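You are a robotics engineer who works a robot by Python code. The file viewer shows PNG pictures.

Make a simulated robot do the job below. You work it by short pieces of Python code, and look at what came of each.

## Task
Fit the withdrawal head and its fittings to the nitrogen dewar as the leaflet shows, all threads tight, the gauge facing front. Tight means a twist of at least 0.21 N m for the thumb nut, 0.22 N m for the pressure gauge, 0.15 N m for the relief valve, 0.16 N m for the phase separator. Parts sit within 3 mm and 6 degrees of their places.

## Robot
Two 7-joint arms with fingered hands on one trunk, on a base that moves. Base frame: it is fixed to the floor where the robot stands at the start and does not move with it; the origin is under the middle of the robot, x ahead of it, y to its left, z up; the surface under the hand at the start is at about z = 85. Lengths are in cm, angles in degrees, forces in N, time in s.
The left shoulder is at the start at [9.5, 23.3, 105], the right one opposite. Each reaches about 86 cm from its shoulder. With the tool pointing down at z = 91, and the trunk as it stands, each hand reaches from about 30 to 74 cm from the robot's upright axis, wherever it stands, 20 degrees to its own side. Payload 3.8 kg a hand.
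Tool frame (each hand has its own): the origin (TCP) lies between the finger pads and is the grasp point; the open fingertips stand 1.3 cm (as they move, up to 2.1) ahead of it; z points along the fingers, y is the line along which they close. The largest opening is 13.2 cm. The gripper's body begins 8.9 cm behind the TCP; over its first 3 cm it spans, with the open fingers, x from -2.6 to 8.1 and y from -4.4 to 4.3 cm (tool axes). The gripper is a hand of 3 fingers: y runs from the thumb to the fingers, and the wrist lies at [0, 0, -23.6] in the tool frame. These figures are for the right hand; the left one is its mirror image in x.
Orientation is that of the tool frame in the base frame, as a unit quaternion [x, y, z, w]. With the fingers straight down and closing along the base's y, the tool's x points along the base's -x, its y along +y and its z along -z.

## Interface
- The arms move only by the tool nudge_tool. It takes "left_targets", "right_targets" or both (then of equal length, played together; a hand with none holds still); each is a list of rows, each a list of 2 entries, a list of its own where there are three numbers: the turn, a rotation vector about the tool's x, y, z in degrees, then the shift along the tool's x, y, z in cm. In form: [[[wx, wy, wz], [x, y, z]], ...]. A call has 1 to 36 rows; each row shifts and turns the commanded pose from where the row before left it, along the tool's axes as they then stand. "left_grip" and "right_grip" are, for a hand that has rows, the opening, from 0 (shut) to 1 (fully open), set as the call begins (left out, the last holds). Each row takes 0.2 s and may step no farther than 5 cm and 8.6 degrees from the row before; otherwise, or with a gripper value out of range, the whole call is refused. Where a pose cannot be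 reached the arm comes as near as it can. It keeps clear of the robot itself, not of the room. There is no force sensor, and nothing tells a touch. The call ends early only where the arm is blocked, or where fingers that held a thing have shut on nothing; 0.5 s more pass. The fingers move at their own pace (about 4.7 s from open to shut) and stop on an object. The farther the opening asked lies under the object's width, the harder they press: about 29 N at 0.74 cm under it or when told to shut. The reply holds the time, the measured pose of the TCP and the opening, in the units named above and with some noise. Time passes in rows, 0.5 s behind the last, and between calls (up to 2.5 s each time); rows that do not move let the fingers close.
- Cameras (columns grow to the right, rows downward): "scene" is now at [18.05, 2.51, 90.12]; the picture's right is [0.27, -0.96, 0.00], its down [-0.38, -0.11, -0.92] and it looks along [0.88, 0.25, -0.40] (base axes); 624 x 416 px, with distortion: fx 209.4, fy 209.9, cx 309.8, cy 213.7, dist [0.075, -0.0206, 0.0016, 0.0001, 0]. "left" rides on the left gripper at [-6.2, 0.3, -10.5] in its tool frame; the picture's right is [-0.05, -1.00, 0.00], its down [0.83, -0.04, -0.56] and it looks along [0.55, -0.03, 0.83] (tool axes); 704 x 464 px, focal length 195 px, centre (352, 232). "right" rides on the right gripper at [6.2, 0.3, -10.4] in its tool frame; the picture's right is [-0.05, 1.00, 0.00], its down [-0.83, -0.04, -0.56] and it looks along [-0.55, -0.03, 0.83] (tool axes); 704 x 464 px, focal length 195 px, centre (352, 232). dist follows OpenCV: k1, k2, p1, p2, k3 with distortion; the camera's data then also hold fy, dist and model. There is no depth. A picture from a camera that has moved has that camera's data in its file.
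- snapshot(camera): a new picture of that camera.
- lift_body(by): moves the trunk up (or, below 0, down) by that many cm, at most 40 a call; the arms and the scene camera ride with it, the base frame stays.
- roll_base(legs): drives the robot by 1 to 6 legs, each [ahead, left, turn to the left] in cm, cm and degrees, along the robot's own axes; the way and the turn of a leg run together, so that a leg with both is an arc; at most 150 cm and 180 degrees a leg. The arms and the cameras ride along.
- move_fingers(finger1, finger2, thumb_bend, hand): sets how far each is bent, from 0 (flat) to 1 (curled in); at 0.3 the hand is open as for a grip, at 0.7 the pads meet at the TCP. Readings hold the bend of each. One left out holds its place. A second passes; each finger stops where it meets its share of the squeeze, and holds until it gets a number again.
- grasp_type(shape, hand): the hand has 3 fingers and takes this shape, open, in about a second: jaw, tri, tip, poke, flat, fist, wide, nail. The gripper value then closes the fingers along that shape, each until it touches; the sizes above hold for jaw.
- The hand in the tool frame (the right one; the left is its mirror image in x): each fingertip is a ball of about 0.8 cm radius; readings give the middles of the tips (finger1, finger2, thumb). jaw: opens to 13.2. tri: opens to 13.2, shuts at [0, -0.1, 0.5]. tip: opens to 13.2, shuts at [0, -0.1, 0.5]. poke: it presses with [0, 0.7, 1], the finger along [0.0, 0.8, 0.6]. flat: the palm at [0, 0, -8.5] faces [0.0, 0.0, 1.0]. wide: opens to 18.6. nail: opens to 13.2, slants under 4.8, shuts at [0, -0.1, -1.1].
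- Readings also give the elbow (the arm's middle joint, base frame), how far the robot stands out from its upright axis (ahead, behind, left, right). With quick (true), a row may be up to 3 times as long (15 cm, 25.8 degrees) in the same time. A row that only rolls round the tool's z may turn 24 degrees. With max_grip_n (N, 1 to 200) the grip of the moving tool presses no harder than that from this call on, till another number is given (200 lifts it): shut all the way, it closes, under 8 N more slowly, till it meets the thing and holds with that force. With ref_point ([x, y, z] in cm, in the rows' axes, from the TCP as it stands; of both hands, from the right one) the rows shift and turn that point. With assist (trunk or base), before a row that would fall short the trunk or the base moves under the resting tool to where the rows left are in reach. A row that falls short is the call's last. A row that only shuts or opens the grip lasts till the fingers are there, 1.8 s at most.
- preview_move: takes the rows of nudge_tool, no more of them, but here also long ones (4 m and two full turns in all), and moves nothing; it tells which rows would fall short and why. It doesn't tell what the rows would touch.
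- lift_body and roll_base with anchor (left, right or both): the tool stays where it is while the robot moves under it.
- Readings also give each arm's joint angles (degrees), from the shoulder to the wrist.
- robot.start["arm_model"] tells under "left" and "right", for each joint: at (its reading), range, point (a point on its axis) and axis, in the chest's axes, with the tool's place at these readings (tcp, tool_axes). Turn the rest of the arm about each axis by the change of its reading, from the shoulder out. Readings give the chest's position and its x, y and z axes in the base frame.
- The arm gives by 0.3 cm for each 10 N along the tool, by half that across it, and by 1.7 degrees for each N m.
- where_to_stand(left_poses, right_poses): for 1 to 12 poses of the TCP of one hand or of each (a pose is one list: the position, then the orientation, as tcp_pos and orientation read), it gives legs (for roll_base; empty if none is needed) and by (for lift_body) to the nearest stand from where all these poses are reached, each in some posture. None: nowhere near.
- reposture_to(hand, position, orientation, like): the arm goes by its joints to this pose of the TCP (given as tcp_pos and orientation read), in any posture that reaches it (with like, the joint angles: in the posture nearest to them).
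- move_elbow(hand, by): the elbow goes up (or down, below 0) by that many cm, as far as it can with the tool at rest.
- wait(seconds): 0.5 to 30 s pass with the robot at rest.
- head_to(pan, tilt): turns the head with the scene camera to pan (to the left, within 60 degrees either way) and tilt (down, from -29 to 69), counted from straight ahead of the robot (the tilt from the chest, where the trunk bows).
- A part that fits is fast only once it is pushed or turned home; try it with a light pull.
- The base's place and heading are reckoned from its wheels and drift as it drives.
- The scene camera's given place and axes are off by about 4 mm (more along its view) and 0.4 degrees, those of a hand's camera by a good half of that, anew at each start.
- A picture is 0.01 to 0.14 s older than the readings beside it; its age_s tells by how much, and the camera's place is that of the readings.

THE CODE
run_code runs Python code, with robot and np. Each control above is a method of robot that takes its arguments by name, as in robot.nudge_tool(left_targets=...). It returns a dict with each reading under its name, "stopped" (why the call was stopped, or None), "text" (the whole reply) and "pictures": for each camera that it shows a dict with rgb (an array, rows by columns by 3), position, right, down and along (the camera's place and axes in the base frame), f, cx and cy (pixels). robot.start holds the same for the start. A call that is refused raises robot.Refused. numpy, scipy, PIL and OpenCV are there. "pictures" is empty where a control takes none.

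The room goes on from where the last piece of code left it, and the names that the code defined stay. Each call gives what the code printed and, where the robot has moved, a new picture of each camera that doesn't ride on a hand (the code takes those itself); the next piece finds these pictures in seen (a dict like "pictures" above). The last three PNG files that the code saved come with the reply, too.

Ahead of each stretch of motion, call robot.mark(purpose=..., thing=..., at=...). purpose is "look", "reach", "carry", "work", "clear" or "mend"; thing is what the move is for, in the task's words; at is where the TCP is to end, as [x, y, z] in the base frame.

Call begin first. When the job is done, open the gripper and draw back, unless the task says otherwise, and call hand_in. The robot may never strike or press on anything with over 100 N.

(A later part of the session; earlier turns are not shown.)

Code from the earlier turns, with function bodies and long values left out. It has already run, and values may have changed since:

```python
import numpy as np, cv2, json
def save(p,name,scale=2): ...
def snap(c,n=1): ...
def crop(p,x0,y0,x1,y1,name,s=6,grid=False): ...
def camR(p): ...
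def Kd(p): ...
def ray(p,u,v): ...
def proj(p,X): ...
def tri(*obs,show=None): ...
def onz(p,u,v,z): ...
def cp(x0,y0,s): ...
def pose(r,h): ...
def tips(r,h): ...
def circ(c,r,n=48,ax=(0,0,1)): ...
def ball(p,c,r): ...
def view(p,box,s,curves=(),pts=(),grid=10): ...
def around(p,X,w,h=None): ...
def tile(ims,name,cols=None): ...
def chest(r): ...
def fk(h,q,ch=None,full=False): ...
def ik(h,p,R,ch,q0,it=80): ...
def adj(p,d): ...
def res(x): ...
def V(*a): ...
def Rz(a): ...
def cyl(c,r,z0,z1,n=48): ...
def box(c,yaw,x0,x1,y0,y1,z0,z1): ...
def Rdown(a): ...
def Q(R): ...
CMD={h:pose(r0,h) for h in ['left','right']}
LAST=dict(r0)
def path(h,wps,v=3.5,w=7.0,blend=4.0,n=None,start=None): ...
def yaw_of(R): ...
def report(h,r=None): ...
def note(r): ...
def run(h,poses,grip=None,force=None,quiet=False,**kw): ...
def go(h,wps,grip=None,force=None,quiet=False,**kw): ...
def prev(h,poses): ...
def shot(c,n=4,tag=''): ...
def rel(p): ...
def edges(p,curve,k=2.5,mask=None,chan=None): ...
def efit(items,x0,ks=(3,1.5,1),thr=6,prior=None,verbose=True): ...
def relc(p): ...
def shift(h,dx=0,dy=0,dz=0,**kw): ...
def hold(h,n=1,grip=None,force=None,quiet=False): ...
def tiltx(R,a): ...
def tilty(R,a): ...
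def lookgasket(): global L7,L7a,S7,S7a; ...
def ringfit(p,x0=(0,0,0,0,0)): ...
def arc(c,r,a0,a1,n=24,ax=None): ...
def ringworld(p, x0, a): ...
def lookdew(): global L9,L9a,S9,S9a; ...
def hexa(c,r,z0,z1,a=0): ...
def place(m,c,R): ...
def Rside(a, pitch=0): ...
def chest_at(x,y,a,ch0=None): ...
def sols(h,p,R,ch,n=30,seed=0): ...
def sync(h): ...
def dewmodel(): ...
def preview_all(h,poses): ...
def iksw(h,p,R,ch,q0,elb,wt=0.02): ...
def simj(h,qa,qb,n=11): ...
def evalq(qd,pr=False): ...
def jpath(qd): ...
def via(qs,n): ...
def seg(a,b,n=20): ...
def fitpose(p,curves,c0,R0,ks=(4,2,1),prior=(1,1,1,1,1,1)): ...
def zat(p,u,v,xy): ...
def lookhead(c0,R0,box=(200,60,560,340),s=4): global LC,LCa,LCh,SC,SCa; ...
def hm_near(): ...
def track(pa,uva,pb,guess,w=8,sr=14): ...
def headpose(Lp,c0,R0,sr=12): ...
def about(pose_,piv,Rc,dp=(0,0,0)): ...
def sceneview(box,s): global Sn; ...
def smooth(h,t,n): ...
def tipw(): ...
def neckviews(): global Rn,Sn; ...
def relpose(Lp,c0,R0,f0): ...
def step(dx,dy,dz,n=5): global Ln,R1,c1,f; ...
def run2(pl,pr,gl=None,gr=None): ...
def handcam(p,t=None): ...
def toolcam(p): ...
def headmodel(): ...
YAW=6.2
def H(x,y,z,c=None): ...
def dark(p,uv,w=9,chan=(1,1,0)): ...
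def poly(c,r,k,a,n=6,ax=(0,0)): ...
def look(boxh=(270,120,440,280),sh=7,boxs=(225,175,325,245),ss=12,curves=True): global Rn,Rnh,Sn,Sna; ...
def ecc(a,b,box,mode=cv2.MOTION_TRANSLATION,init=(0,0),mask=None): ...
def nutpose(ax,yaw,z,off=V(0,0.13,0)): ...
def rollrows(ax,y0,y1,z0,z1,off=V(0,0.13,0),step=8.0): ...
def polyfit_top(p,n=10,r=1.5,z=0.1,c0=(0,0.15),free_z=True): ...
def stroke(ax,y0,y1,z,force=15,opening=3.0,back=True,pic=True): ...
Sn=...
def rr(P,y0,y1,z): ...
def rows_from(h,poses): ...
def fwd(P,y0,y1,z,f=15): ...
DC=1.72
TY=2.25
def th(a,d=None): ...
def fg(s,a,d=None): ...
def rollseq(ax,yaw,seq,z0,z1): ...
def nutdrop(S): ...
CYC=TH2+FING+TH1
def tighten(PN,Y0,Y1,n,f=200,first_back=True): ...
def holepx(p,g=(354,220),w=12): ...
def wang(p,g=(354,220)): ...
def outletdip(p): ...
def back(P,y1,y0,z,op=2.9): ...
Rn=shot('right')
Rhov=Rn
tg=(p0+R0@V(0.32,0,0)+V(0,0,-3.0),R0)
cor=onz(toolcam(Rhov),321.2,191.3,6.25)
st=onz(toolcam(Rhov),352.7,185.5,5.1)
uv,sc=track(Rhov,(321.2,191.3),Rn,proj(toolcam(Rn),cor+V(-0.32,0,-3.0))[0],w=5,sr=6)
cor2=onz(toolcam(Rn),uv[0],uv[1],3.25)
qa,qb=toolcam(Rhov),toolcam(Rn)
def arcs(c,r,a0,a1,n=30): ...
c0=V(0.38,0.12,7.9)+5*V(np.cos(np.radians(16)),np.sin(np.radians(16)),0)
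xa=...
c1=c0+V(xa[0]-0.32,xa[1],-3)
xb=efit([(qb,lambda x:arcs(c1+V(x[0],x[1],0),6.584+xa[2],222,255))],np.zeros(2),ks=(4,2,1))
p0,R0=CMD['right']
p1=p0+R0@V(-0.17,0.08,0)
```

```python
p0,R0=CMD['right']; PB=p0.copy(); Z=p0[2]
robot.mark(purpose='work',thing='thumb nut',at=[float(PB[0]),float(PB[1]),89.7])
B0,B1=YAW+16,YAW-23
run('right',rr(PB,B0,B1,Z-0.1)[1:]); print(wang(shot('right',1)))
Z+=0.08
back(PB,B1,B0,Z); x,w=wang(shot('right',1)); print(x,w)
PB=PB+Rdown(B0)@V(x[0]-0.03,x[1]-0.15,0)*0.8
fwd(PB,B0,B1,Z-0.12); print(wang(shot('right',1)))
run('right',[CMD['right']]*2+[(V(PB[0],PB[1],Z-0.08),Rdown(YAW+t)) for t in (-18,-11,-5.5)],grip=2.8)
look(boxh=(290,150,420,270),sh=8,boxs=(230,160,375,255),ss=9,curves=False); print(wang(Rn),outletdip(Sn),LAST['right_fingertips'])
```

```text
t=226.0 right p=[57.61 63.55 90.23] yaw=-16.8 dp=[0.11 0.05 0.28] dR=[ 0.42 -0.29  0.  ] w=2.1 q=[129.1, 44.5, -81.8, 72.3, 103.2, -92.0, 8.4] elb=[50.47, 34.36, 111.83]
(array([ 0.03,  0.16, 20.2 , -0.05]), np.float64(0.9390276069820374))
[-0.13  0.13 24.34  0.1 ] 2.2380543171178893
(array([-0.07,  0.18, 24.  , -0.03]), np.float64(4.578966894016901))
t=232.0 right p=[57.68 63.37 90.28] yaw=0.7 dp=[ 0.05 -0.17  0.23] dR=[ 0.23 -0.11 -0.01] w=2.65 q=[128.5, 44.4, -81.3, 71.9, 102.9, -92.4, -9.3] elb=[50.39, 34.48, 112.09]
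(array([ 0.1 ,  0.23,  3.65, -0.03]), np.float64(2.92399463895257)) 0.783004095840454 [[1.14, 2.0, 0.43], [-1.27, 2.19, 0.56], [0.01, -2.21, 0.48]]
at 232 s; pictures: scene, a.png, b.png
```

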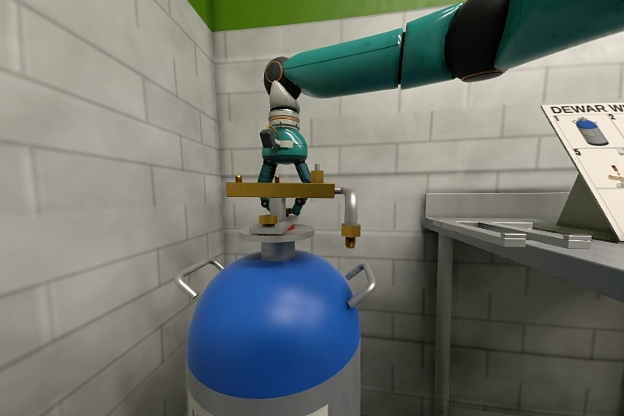

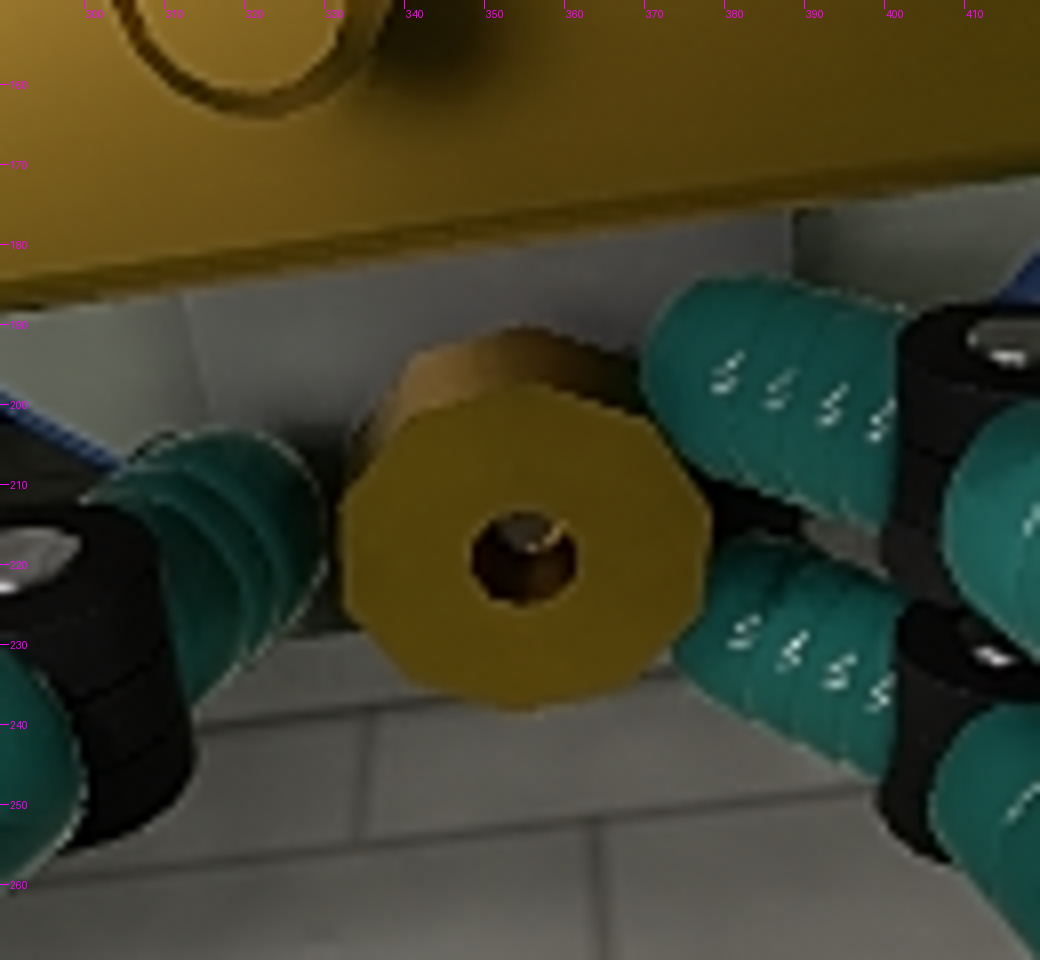

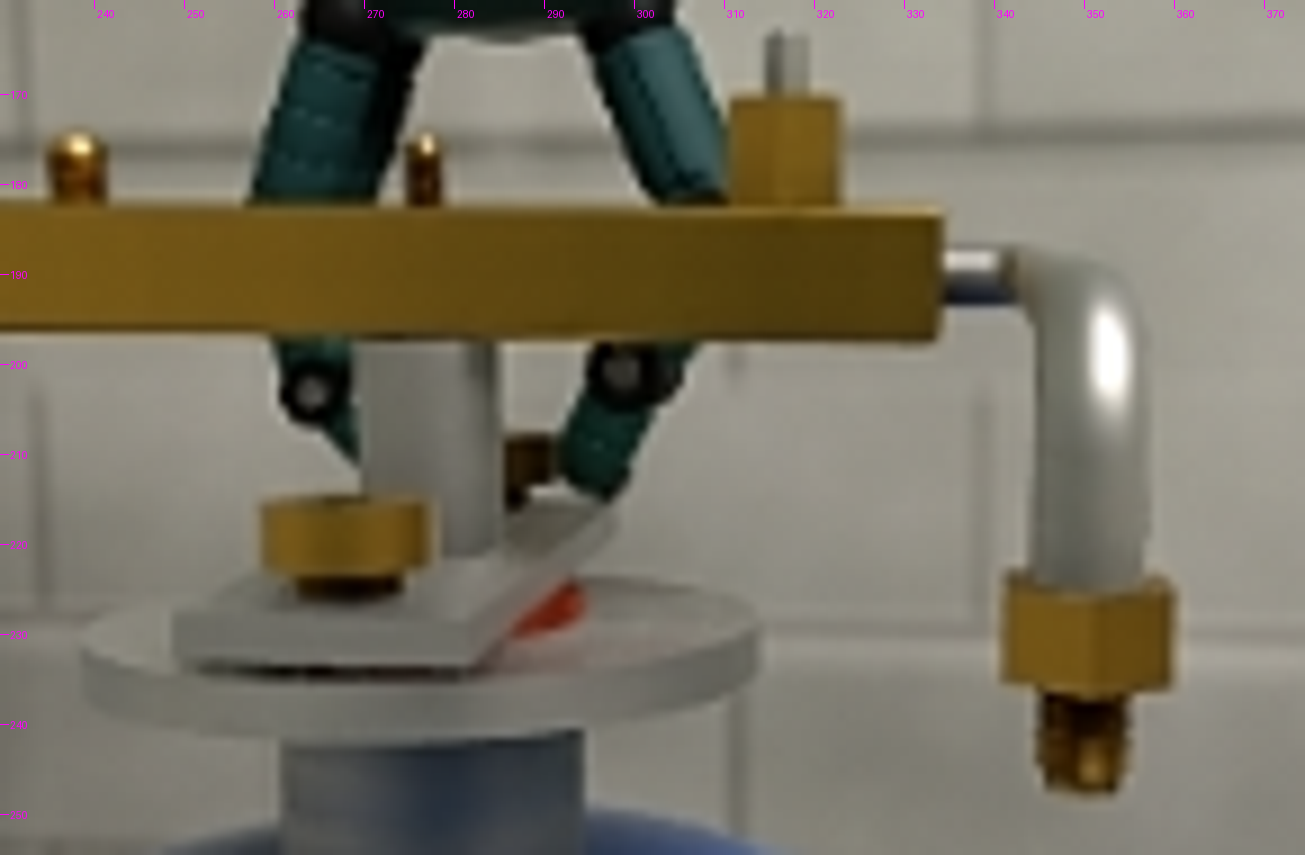

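```python
x=wang(Rn)[0]; BXc=CMD['right'][0]+CMD['right'][1]@V(x[0]-0.03,x[1],0)
mir=lambda L:[V(-c[0],c[1],0) for c in L[::-1]]
CYB=mir(CYC[:-1])+[th(0)]
Z=CMD['right'][0][2]
def rollseq(ax,yaw,seq,z0,z1,**kw):
    run('right',[nutpose(ax,yaw,z,c) for z,c in zip(np.linspace(z0,z1,len(seq)),seq)],**kw)
rollseq(BXc,YAW-5.5,[th(0)]+CYB*3+[V(0,0.15,0)],Z,Z-0.2,grip=2.85); Z-=0.2
look(boxh=(290,150,420,270),sh=8,boxs=(230,160,375,255),ss=9,curves=False); print(wang(Rn),outletdip(Sn),LAST['right_fingertips'])
```

```text
t=245.5 right p=[57.73 63.65 90.32] yaw=0.6 dp=[0.17 0.03 0.47] dR=[ 0.12 -0.11 -0.13] w=2.66 q=[129.5, 44.0, -82.2, 71.3, 103.6, -92.4, -9.5] elb=[50.11, 34.64, 112.0]
(array([0.1 , 0.07, 7.71, 0.1 ]), np.float64(7.112605497756408)) 0.6086043614959717 [[1.23, 2.22, 0.54], [-1.16, 2.08, 0.54], [0.06, -2.07, 0.39]]
at 246 s; pictures: scene, a.png, b.png
```

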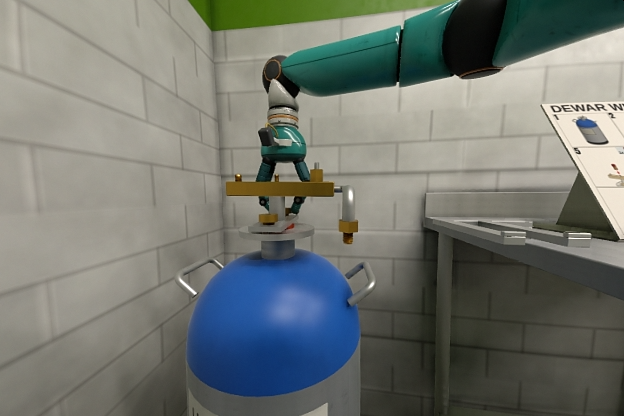

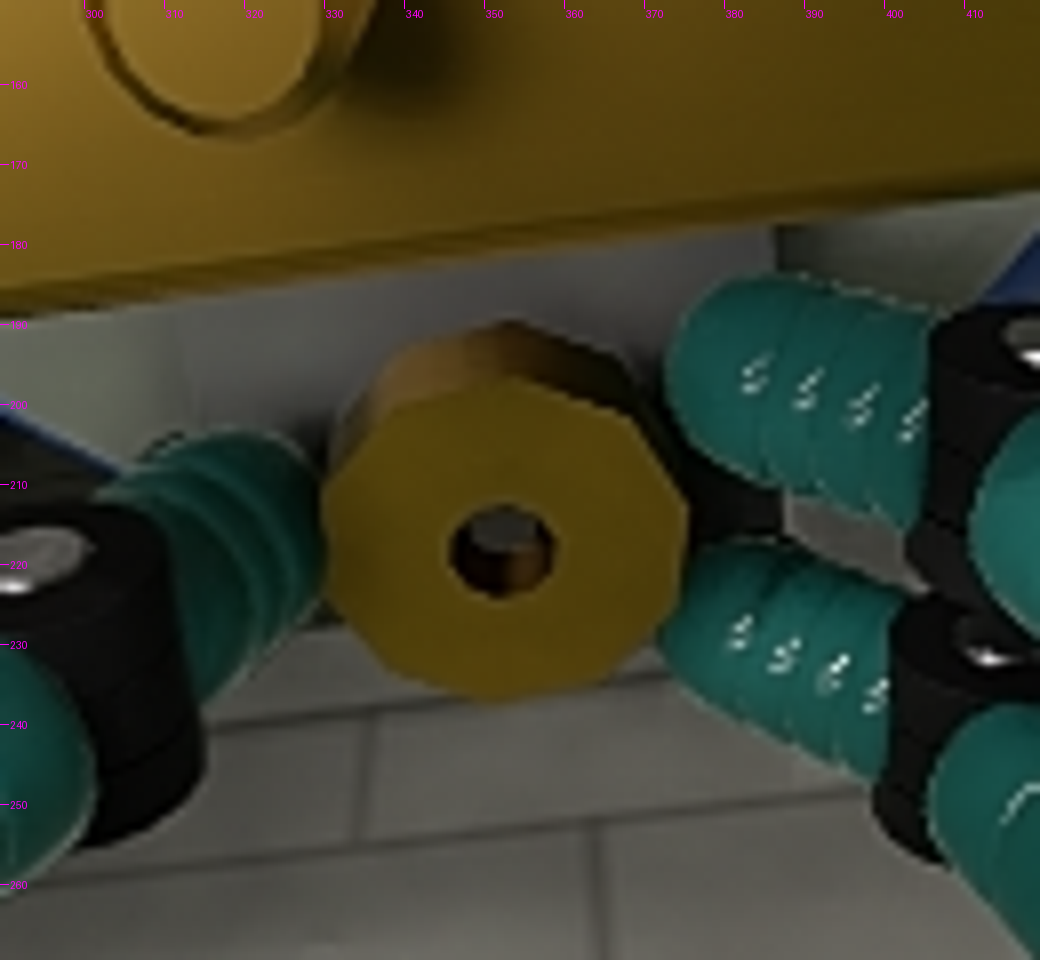

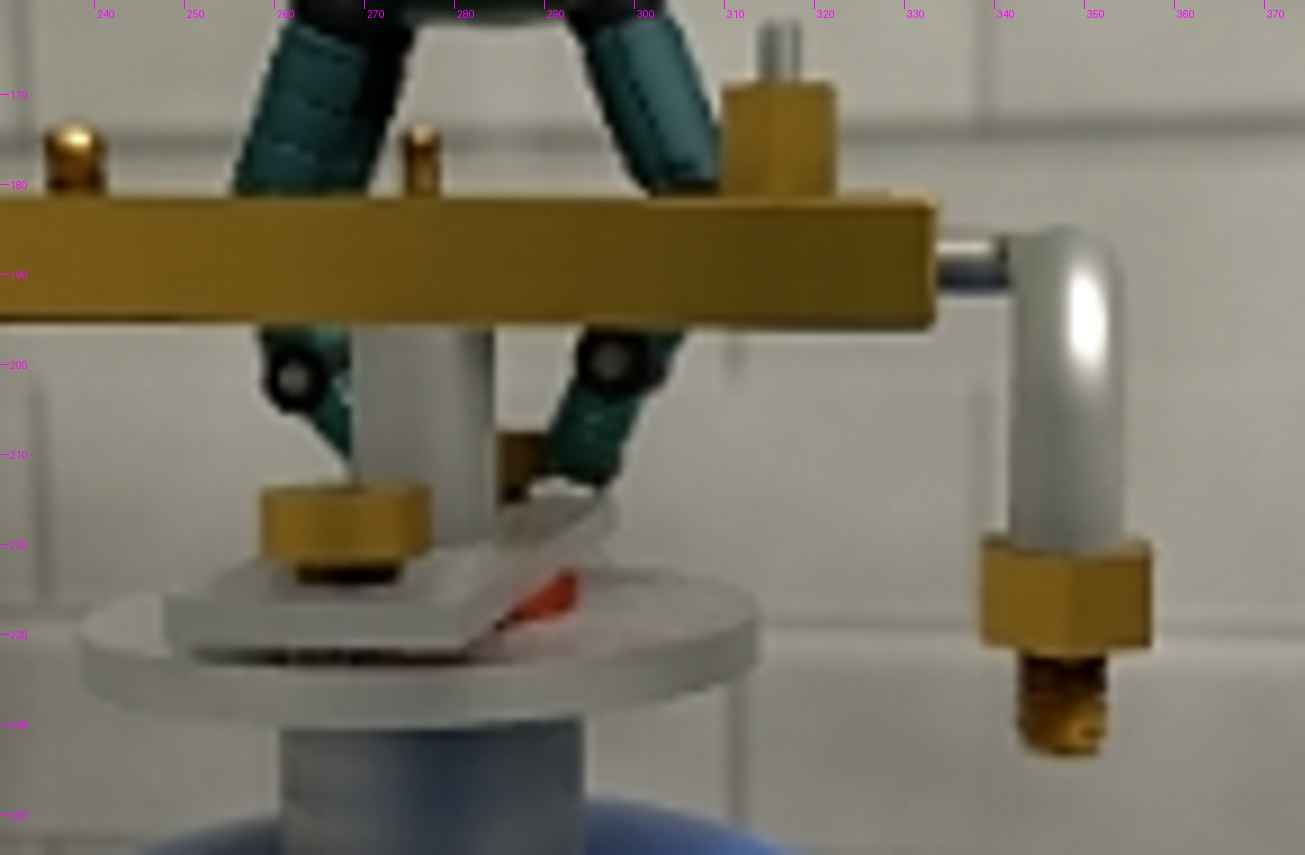

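```python
def mkcyc(dc,ty):
    global DC,TY
    DC,TY=dc,ty
    FING=[V(-2.05,-1.2,0),V(-2.2,0.0,0),fg(-1,-32),fg(-1,-14),fg(-1,5),fg(-1,23),V(0,ty-np.sqrt((dc+0.12)**2-1.44),0),fg(1,-23),fg(1,-4),fg(1,14)]
    TH1=[V(1.7,-0.1,0),V(1.72,-1.0,0),th(58),th(40),th(20),th(0)]; TH2=[th(-18),th(-36),th(-52),th(-66)]
    C=TH2+FING+TH1; return C,mir(C[:-1])+[th(0)]
CYC,CYB=mkcyc(1.68,2.3)
x=wang(Rn)[0]; BXc=CMD['right'][0]+CMD['right'][1]@V(x[0]-0.03,x[1],0)
rollseq(BXc,YAW-5.5,[th(0)]+CYB*2+[V(0,0.15,0)],Z-0.1,Z-0.25,force=200); Z-=0.25
look(boxh=(290,150,420,270),sh=8,boxs=(230,160,375,255),ss=9,curves=False); print(wang(Rn),outletdip(Sn),LAST['right_fingertips'])
```

```text
t=255.8 right p=[57.61 63.51 90.21] yaw=0.6 dp=[ 0.13 -0.02  0.61] dR=[ 0.23 -0.11 -0.13] w=2.7 q=[128.7, 44.2, -81.2, 72.0, 102.8, -92.6, -9.0] elb=[50.43, 34.65, 112.02]
(array([-0.07,  0.15, 28.01,  0.15]), np.float64(27.33402647276165)) 0.4695436267089843 [[1.27, 2.18, 0.5], [-1.2, 2.18, 0.52], [-0.02, -2.01, 0.29]]
at 256 s; pictures: scene, a.png, b.png
```

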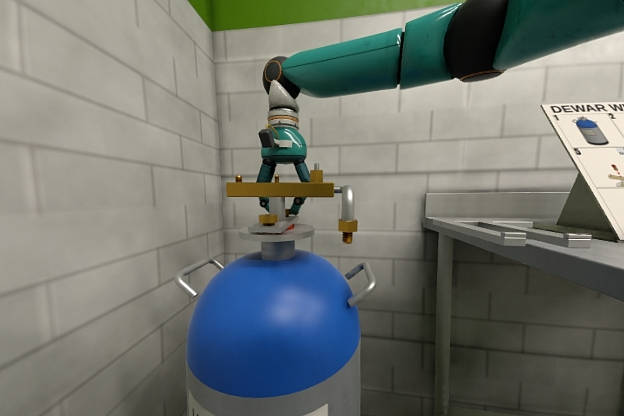

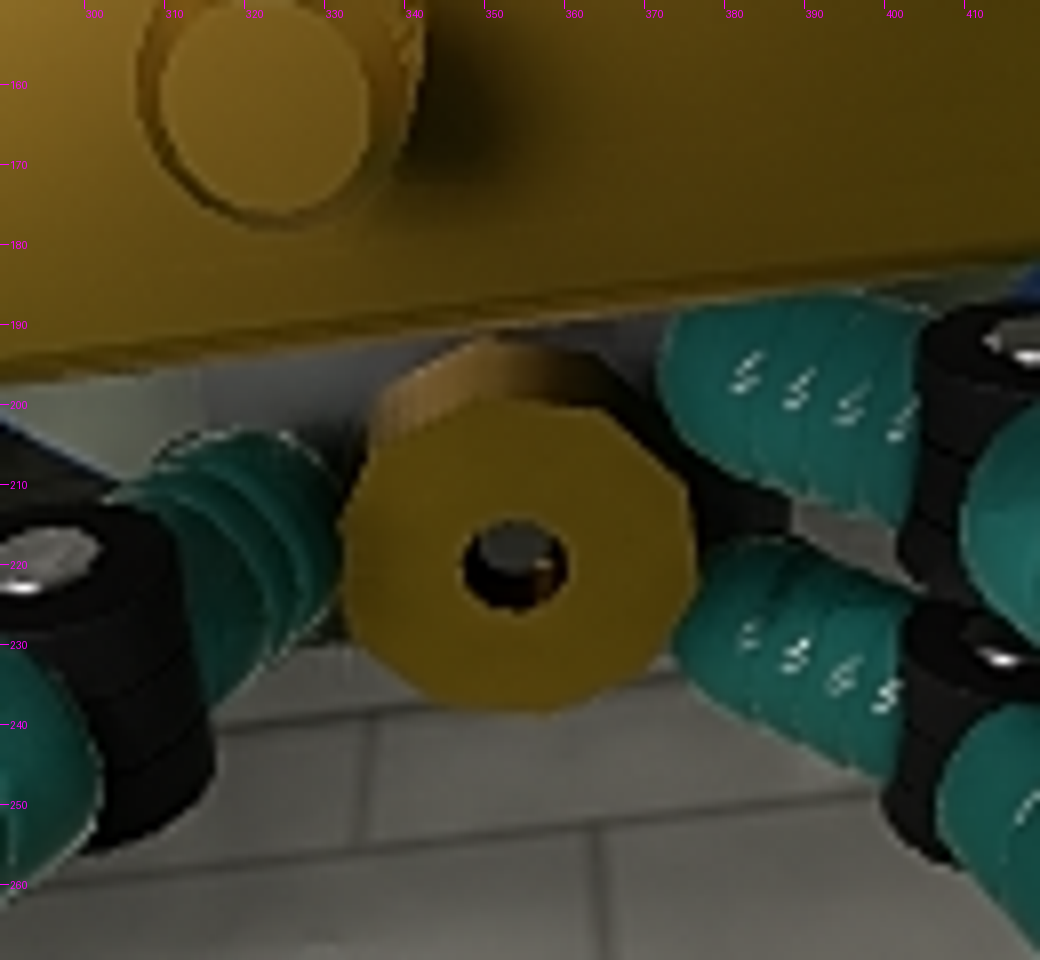

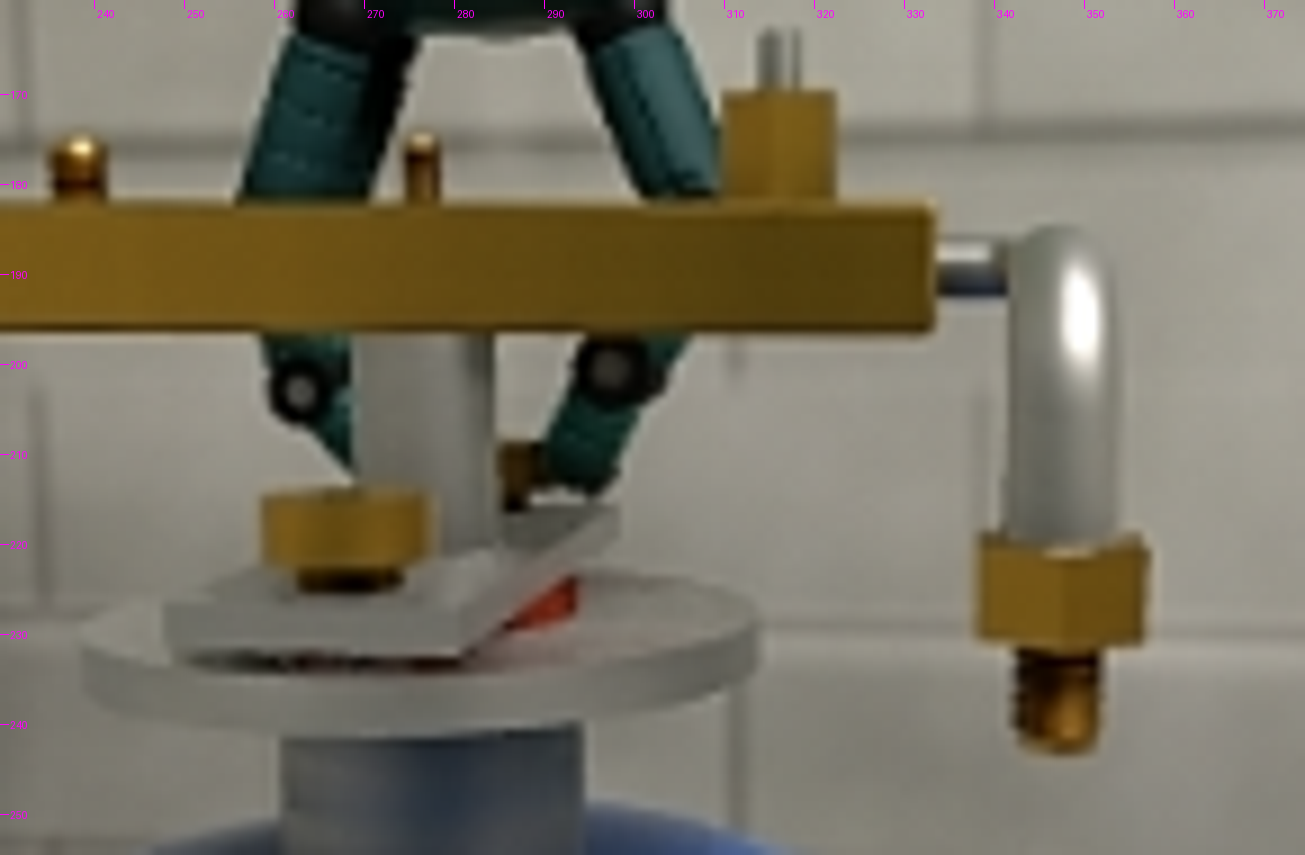

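```python
def rollseq(ax,yaw,cyc,n,z0,dz,**kw):
    ps=[nutpose(ax,yaw,z0,th(0))]
    for i in range(n): ps+=[nutpose(ax,yaw,z0-dz*i,c) for c in cyc]
    ps+=[nutpose(ax,yaw,z0-dz*n,V(0,0.15,0))]
    run('right',ps,**kw); return z0-dz*n
x=wang(Rn)[0]; BXc=CMD['right'][0]+CMD['right'][1]@V(x[0]-0.0,x[1],0)
Z=rollseq(BXc,YAW-5.5,CYB,3,Z-0.15,0.05)
look(boxh=(290,150,420,270),sh=8,boxs=(230,160,375,255),ss=9,curves=False); print(wang(Rn),outletdip(Sn),LAST['right_fingertips'])
```

```text
t=269.3 right p=[57.42 63.56 89.9 ] yaw=0.6 dp=[-0.13  0.03  0.6 ] dR=[ 0.23 -0.11 -0.13] w=2.72 q=[128.3, 44.3, -81.3, 72.6, 102.6, -92.2, -8.6] elb=[50.56, 34.5, 111.6]
(array([-0.17,  0.15, 21.1 , -0.07]), np.float64(20.499995717142)) 0.16695862747192386 [[1.2, 2.12, 0.52], [-1.16, 2.2, 0.56], [0.02, -1.94, 0.27]]
at 269 s; pictures: scene, a.png, b.png
```

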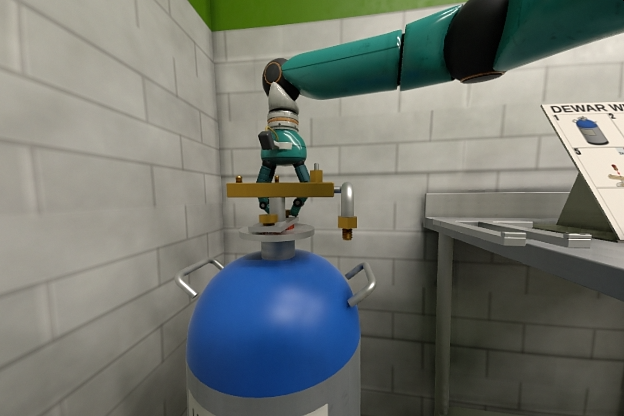

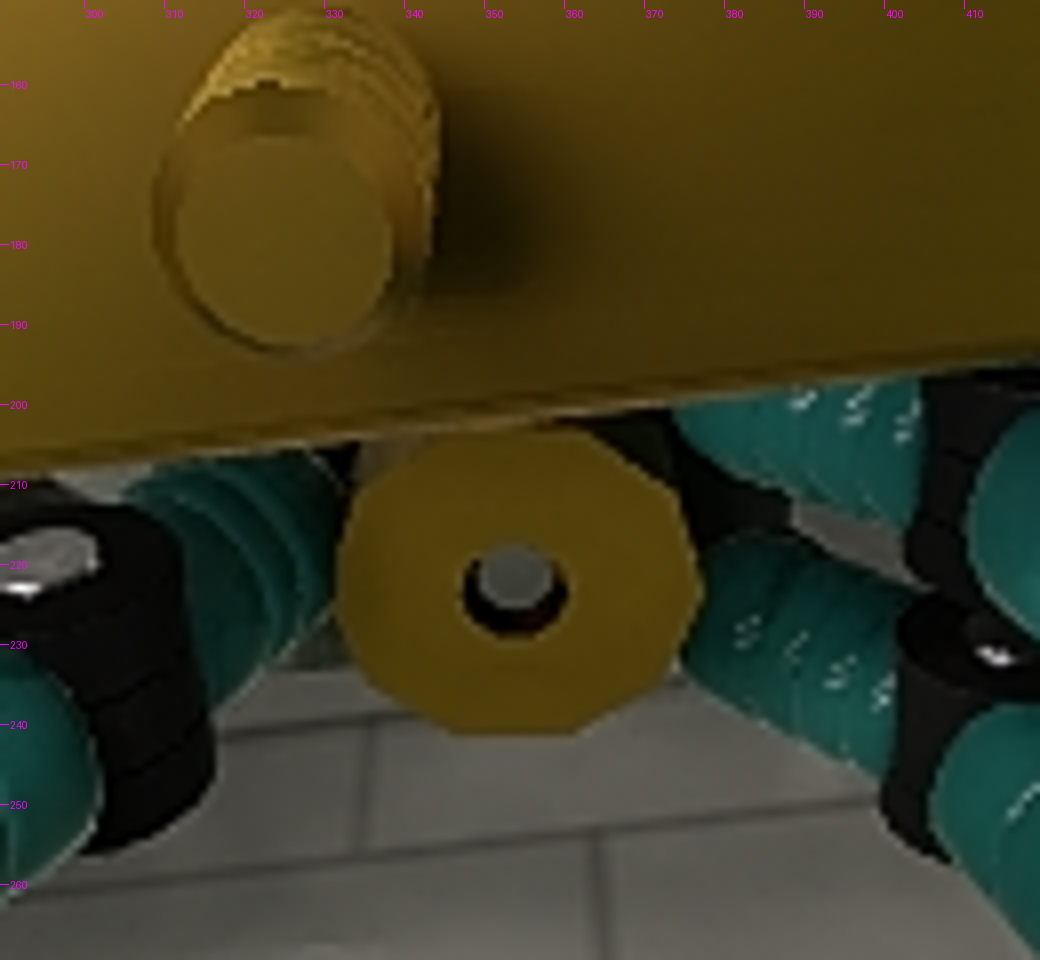

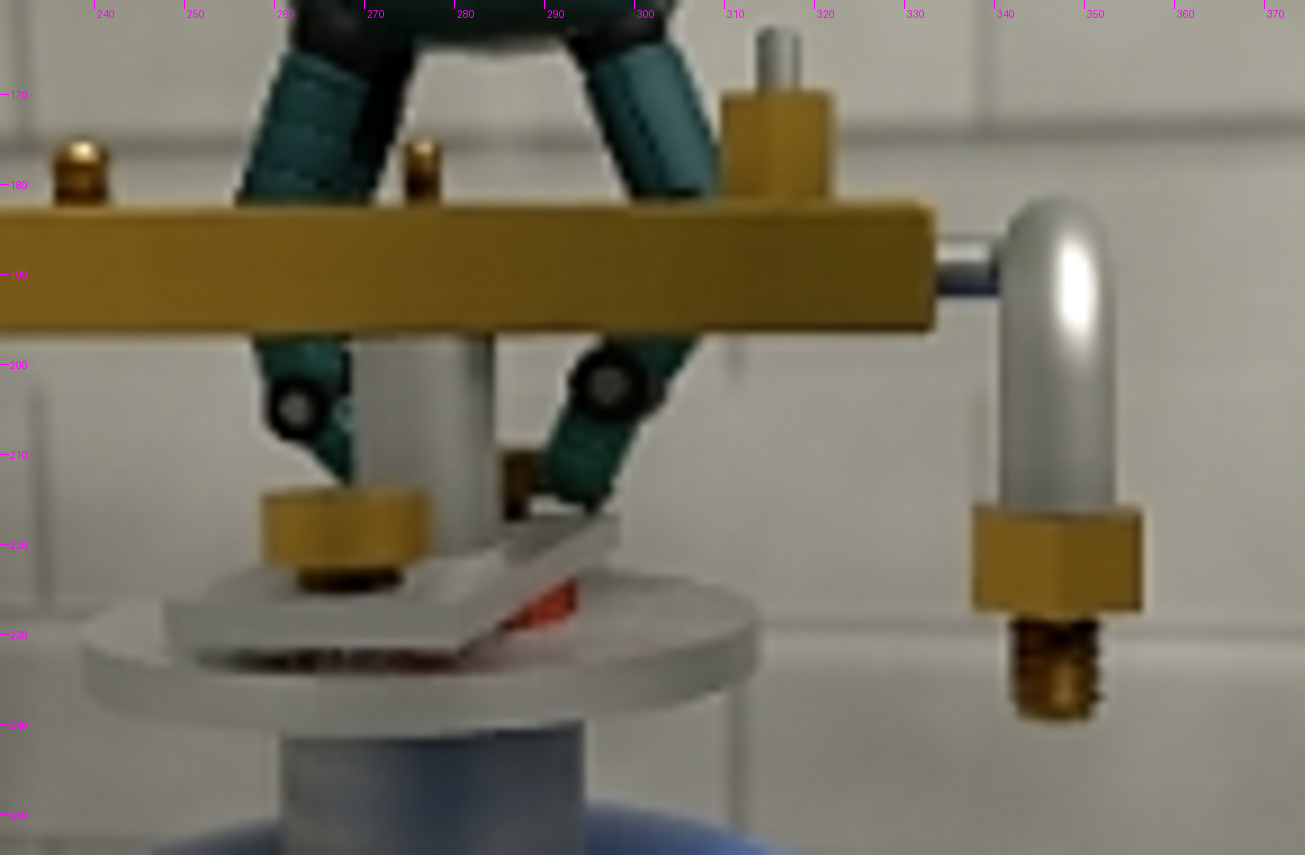

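```python
x=wang(Rn)[0]; BXc=CMD['right'][0]+CMD['right'][1]@V(x[0]-0.0,x[1],0)
Z=rollseq(BXc,YAW-5.5,CYB,1,Z,0.05)
look(boxh=(290,150,420,270),sh=8,boxs=(230,160,375,255),ss=9,curves=False); print(wang(Rn),outletdip(Sn),LAST['right_fingertips'])
```

```text
t=274.1 right p=[57.57 63.73 89.82] yaw=0.6 dp=[-0.15  0.2   0.57] dR=[ 0.12 -0.11 -0.13] w=2.67 q=[128.0, 43.9, -80.6, 71.7, 102.1, -92.8, -9.1] elb=[50.33, 34.54, 111.29]
(array([ 0.05,  0.07, 34.18, -0.01]), np.float64(33.48378837509689)) 0.0830499961853027 [[1.2, 2.12, 0.52], [-1.13, 2.19, 0.56], [-0.01, -2.23, 0.38]]
at 274 s; pictures: scene, a.png, b.png
```

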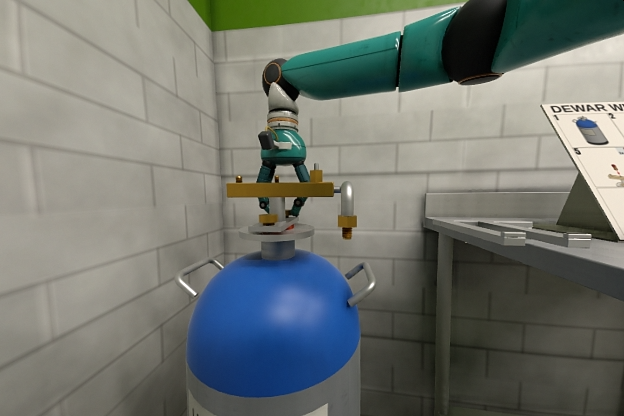

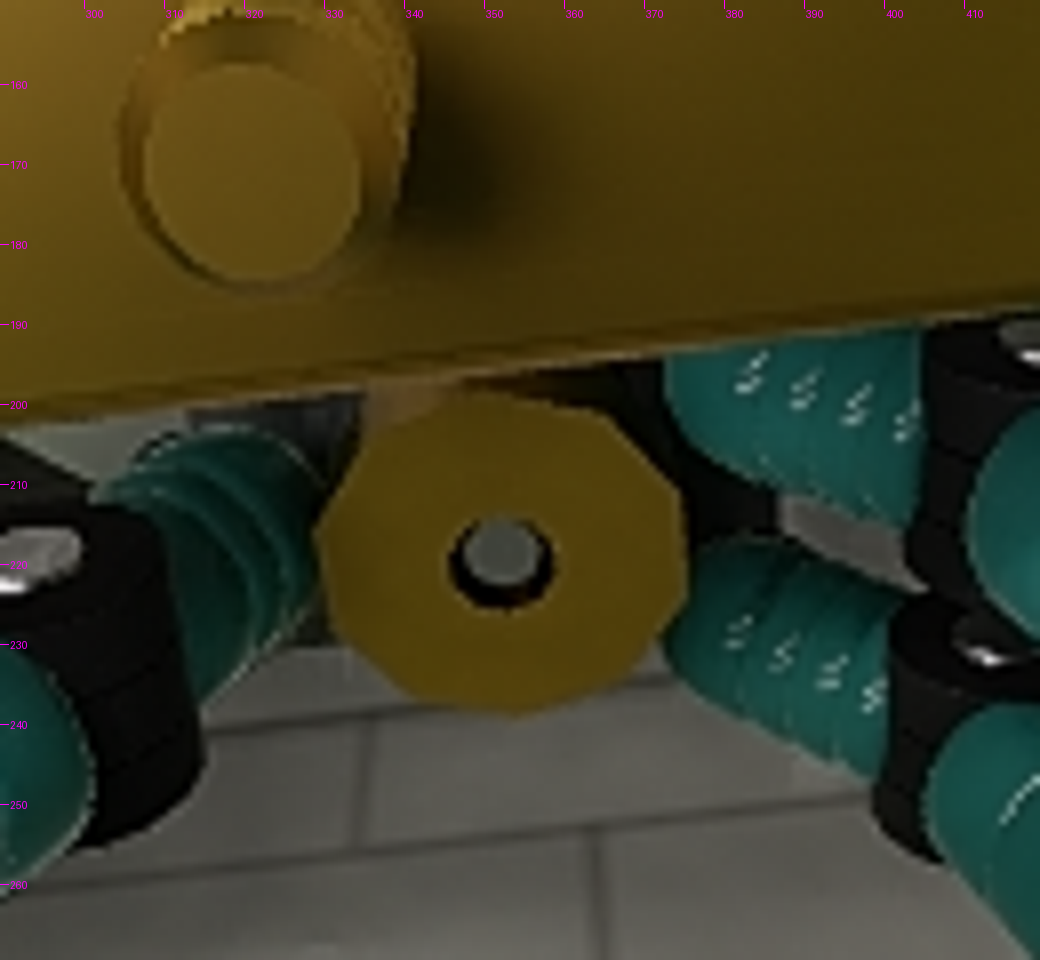

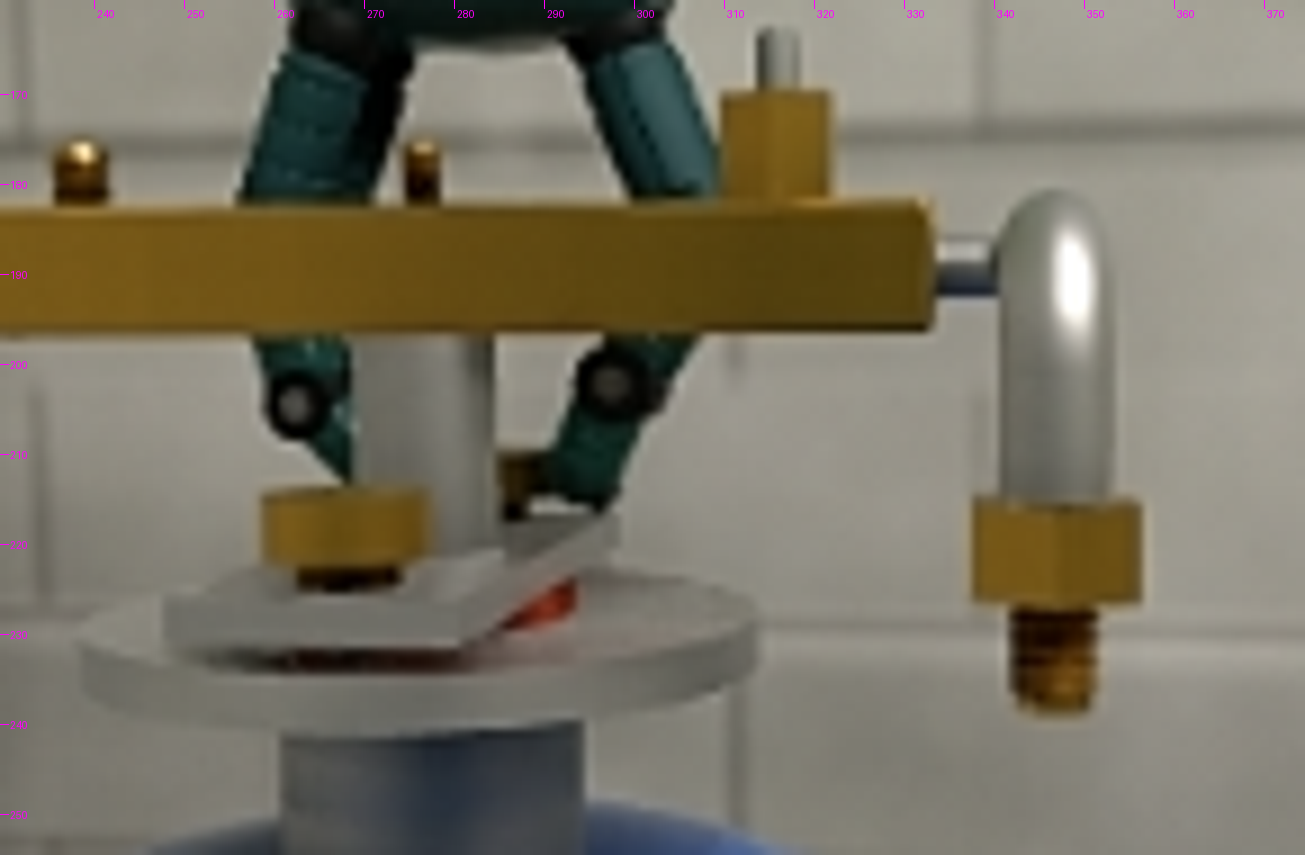

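```python
x=wang(Rn)[0]; BXc=CMD['right'][0]+CMD['right'][1]@V(x[0]-0.0,x[1],0)
Z=rollseq(BXc,YAW-5.5,CYB,1,Z,0.03)
look(boxh=(290,150,420,270),sh=8,boxs=(230,160,375,255),ss=9,curves=False); print(wang(Rn),outletdip(Sn),LAST['right_fingertips'])
```

```text
t=279.0 right p=[57.62 63.55 89.92] yaw=0.6 dp=[-0.05  0.1   0.7 ] dR=[ 0.23 -0.11 -0.13] w=2.67 q=[128.1, 44.1, -81.2, 72.0, 102.5, -92.2, -9.0] elb=[50.47, 34.74, 111.62]
(array([ 0.02,  0.13, 13.07, -0.07]), np.float64(12.464447483132545)) 0.07826710052490238 [[1.2, 2.12, 0.52], [-1.21, 2.22, 0.48], [-0.08, -2.02, 0.28]]
at 279 s; pictures: scene, a.png, b.png
```

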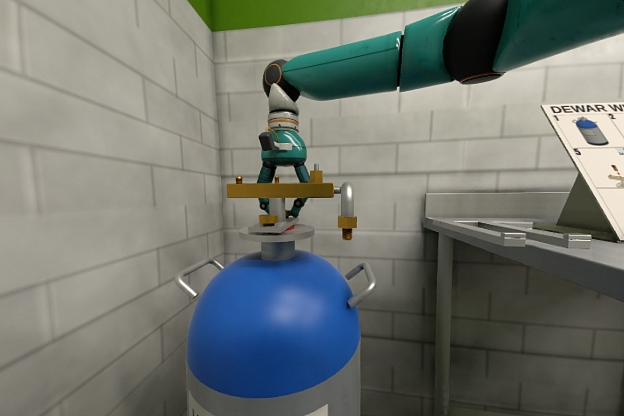

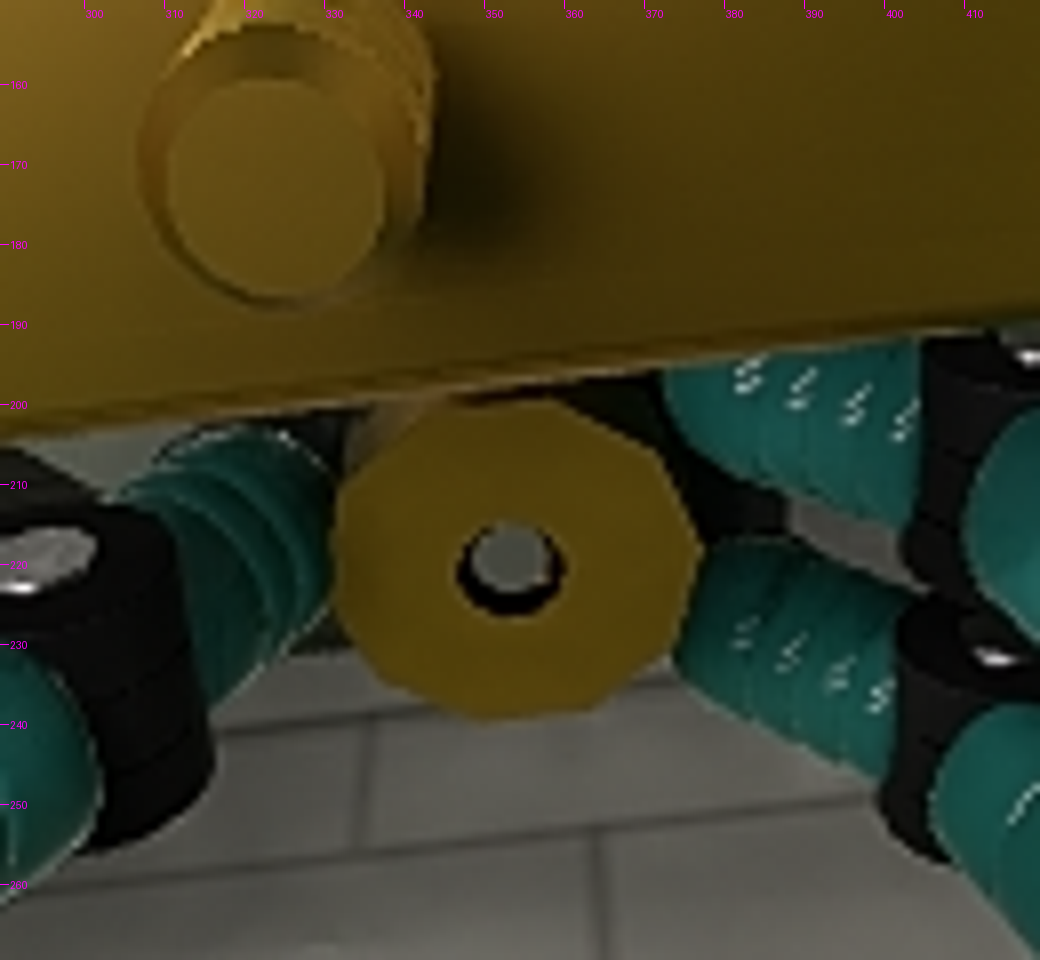

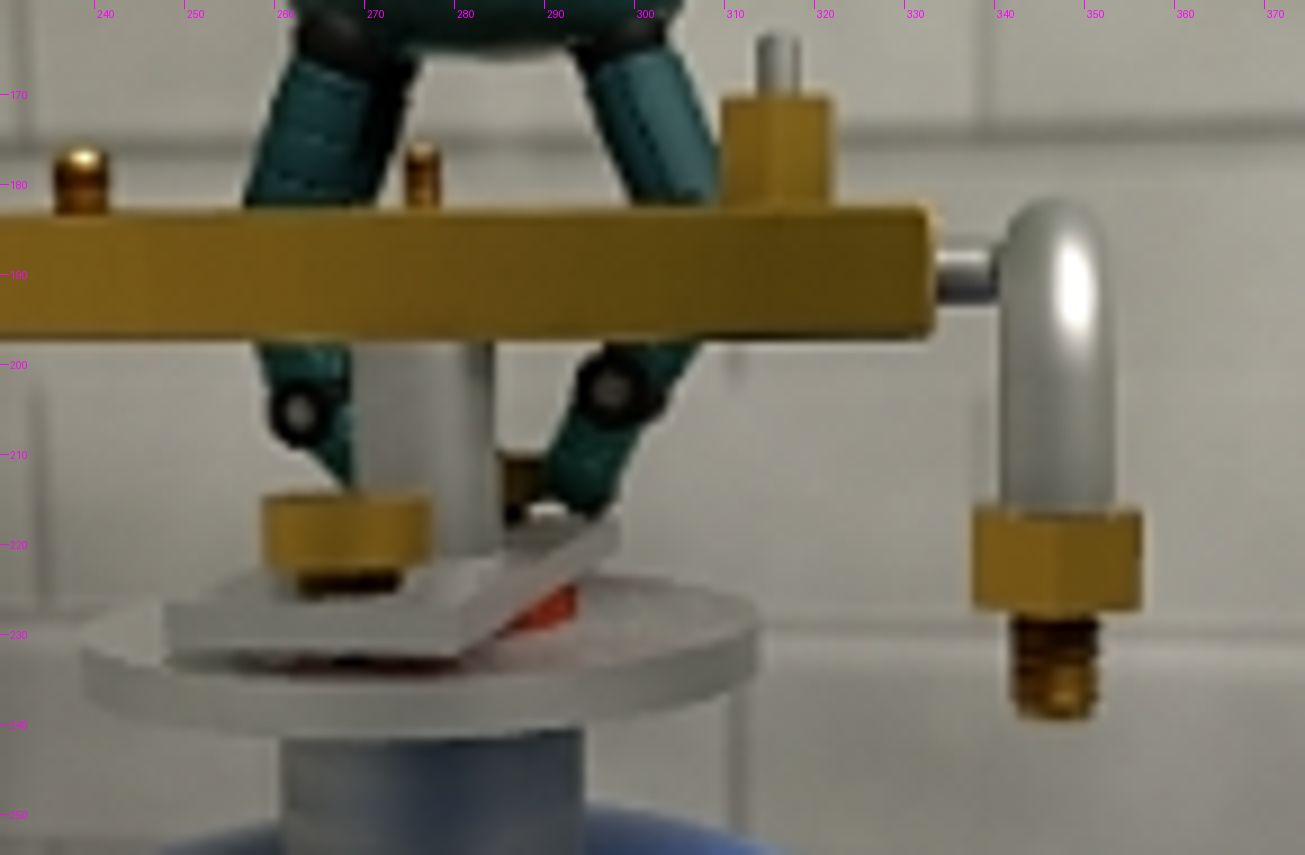

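```python
x,wprev=wang(Rn); BXc=CMD['right'][0]+CMD['right'][1]@V(x[0],x[1],0); PB=nutpose(BXc,YAW-5,0,V(0.03,0.17,0))[0]
def endinfo(wprev,turn):
    S=shot('scene',2); p=shot('right',1); x1,w1=wang(p); got=(w1-wprev+3)%36-3
    print(LAST['t'],x1,'w %.1f turned %.1f of %.1f defl %.2f'%(w1,got,turn,yaw_of(handcam(p)['Rt'])-yaw_of(CMD['right'][1])),LAST['right_joint angles'][6],LAST['right_fingertips'],'dip %.3f'%outletdip(S)); return got,w1
fwd(PB,YAW-5.5,YAW-22,Z,200); got,w=endinfo(wprev,16.5)
for k in range(3):
    if k==0 and got<8: break
    back(PB,YAW-22,YAW+8,Z); x0,w0=wang(shot('right',1)); print('   back',x0,w0)
    fwd(PB,YAW+8,YAW-22,Z,200); got,w=endinfo(w0,30)
    if got<20: break
look(boxh=(290,150,420,270),sh=8,boxs=(230,160,375,255),ss=9,curves=False)
```

```text
280.6 [ 0.02  0.14  9.54 -0.12] w 25.2 turned 12.8 of 16.5 defl 0.10 7.4 [[1.13, 1.45, 0.44], [-1.22, 1.77, 0.51], [0.03, -1.89, 0.29]] dip 0.072
   back [-0.06  0.11  3.86 -0.07] 25.73046901832929
284.2 [-0.45  0.12 19.96 -0.1 ] w 35.1 turned 9.3 of 30.0 defl 0.69 7.1 [[1.24, 1.12, 0.42], [-1.24, 2.02, 0.49], [-0.05, -1.82, 0.28]] dip 0.065
at 284 s; pictures: scene, a.png, b.png
```

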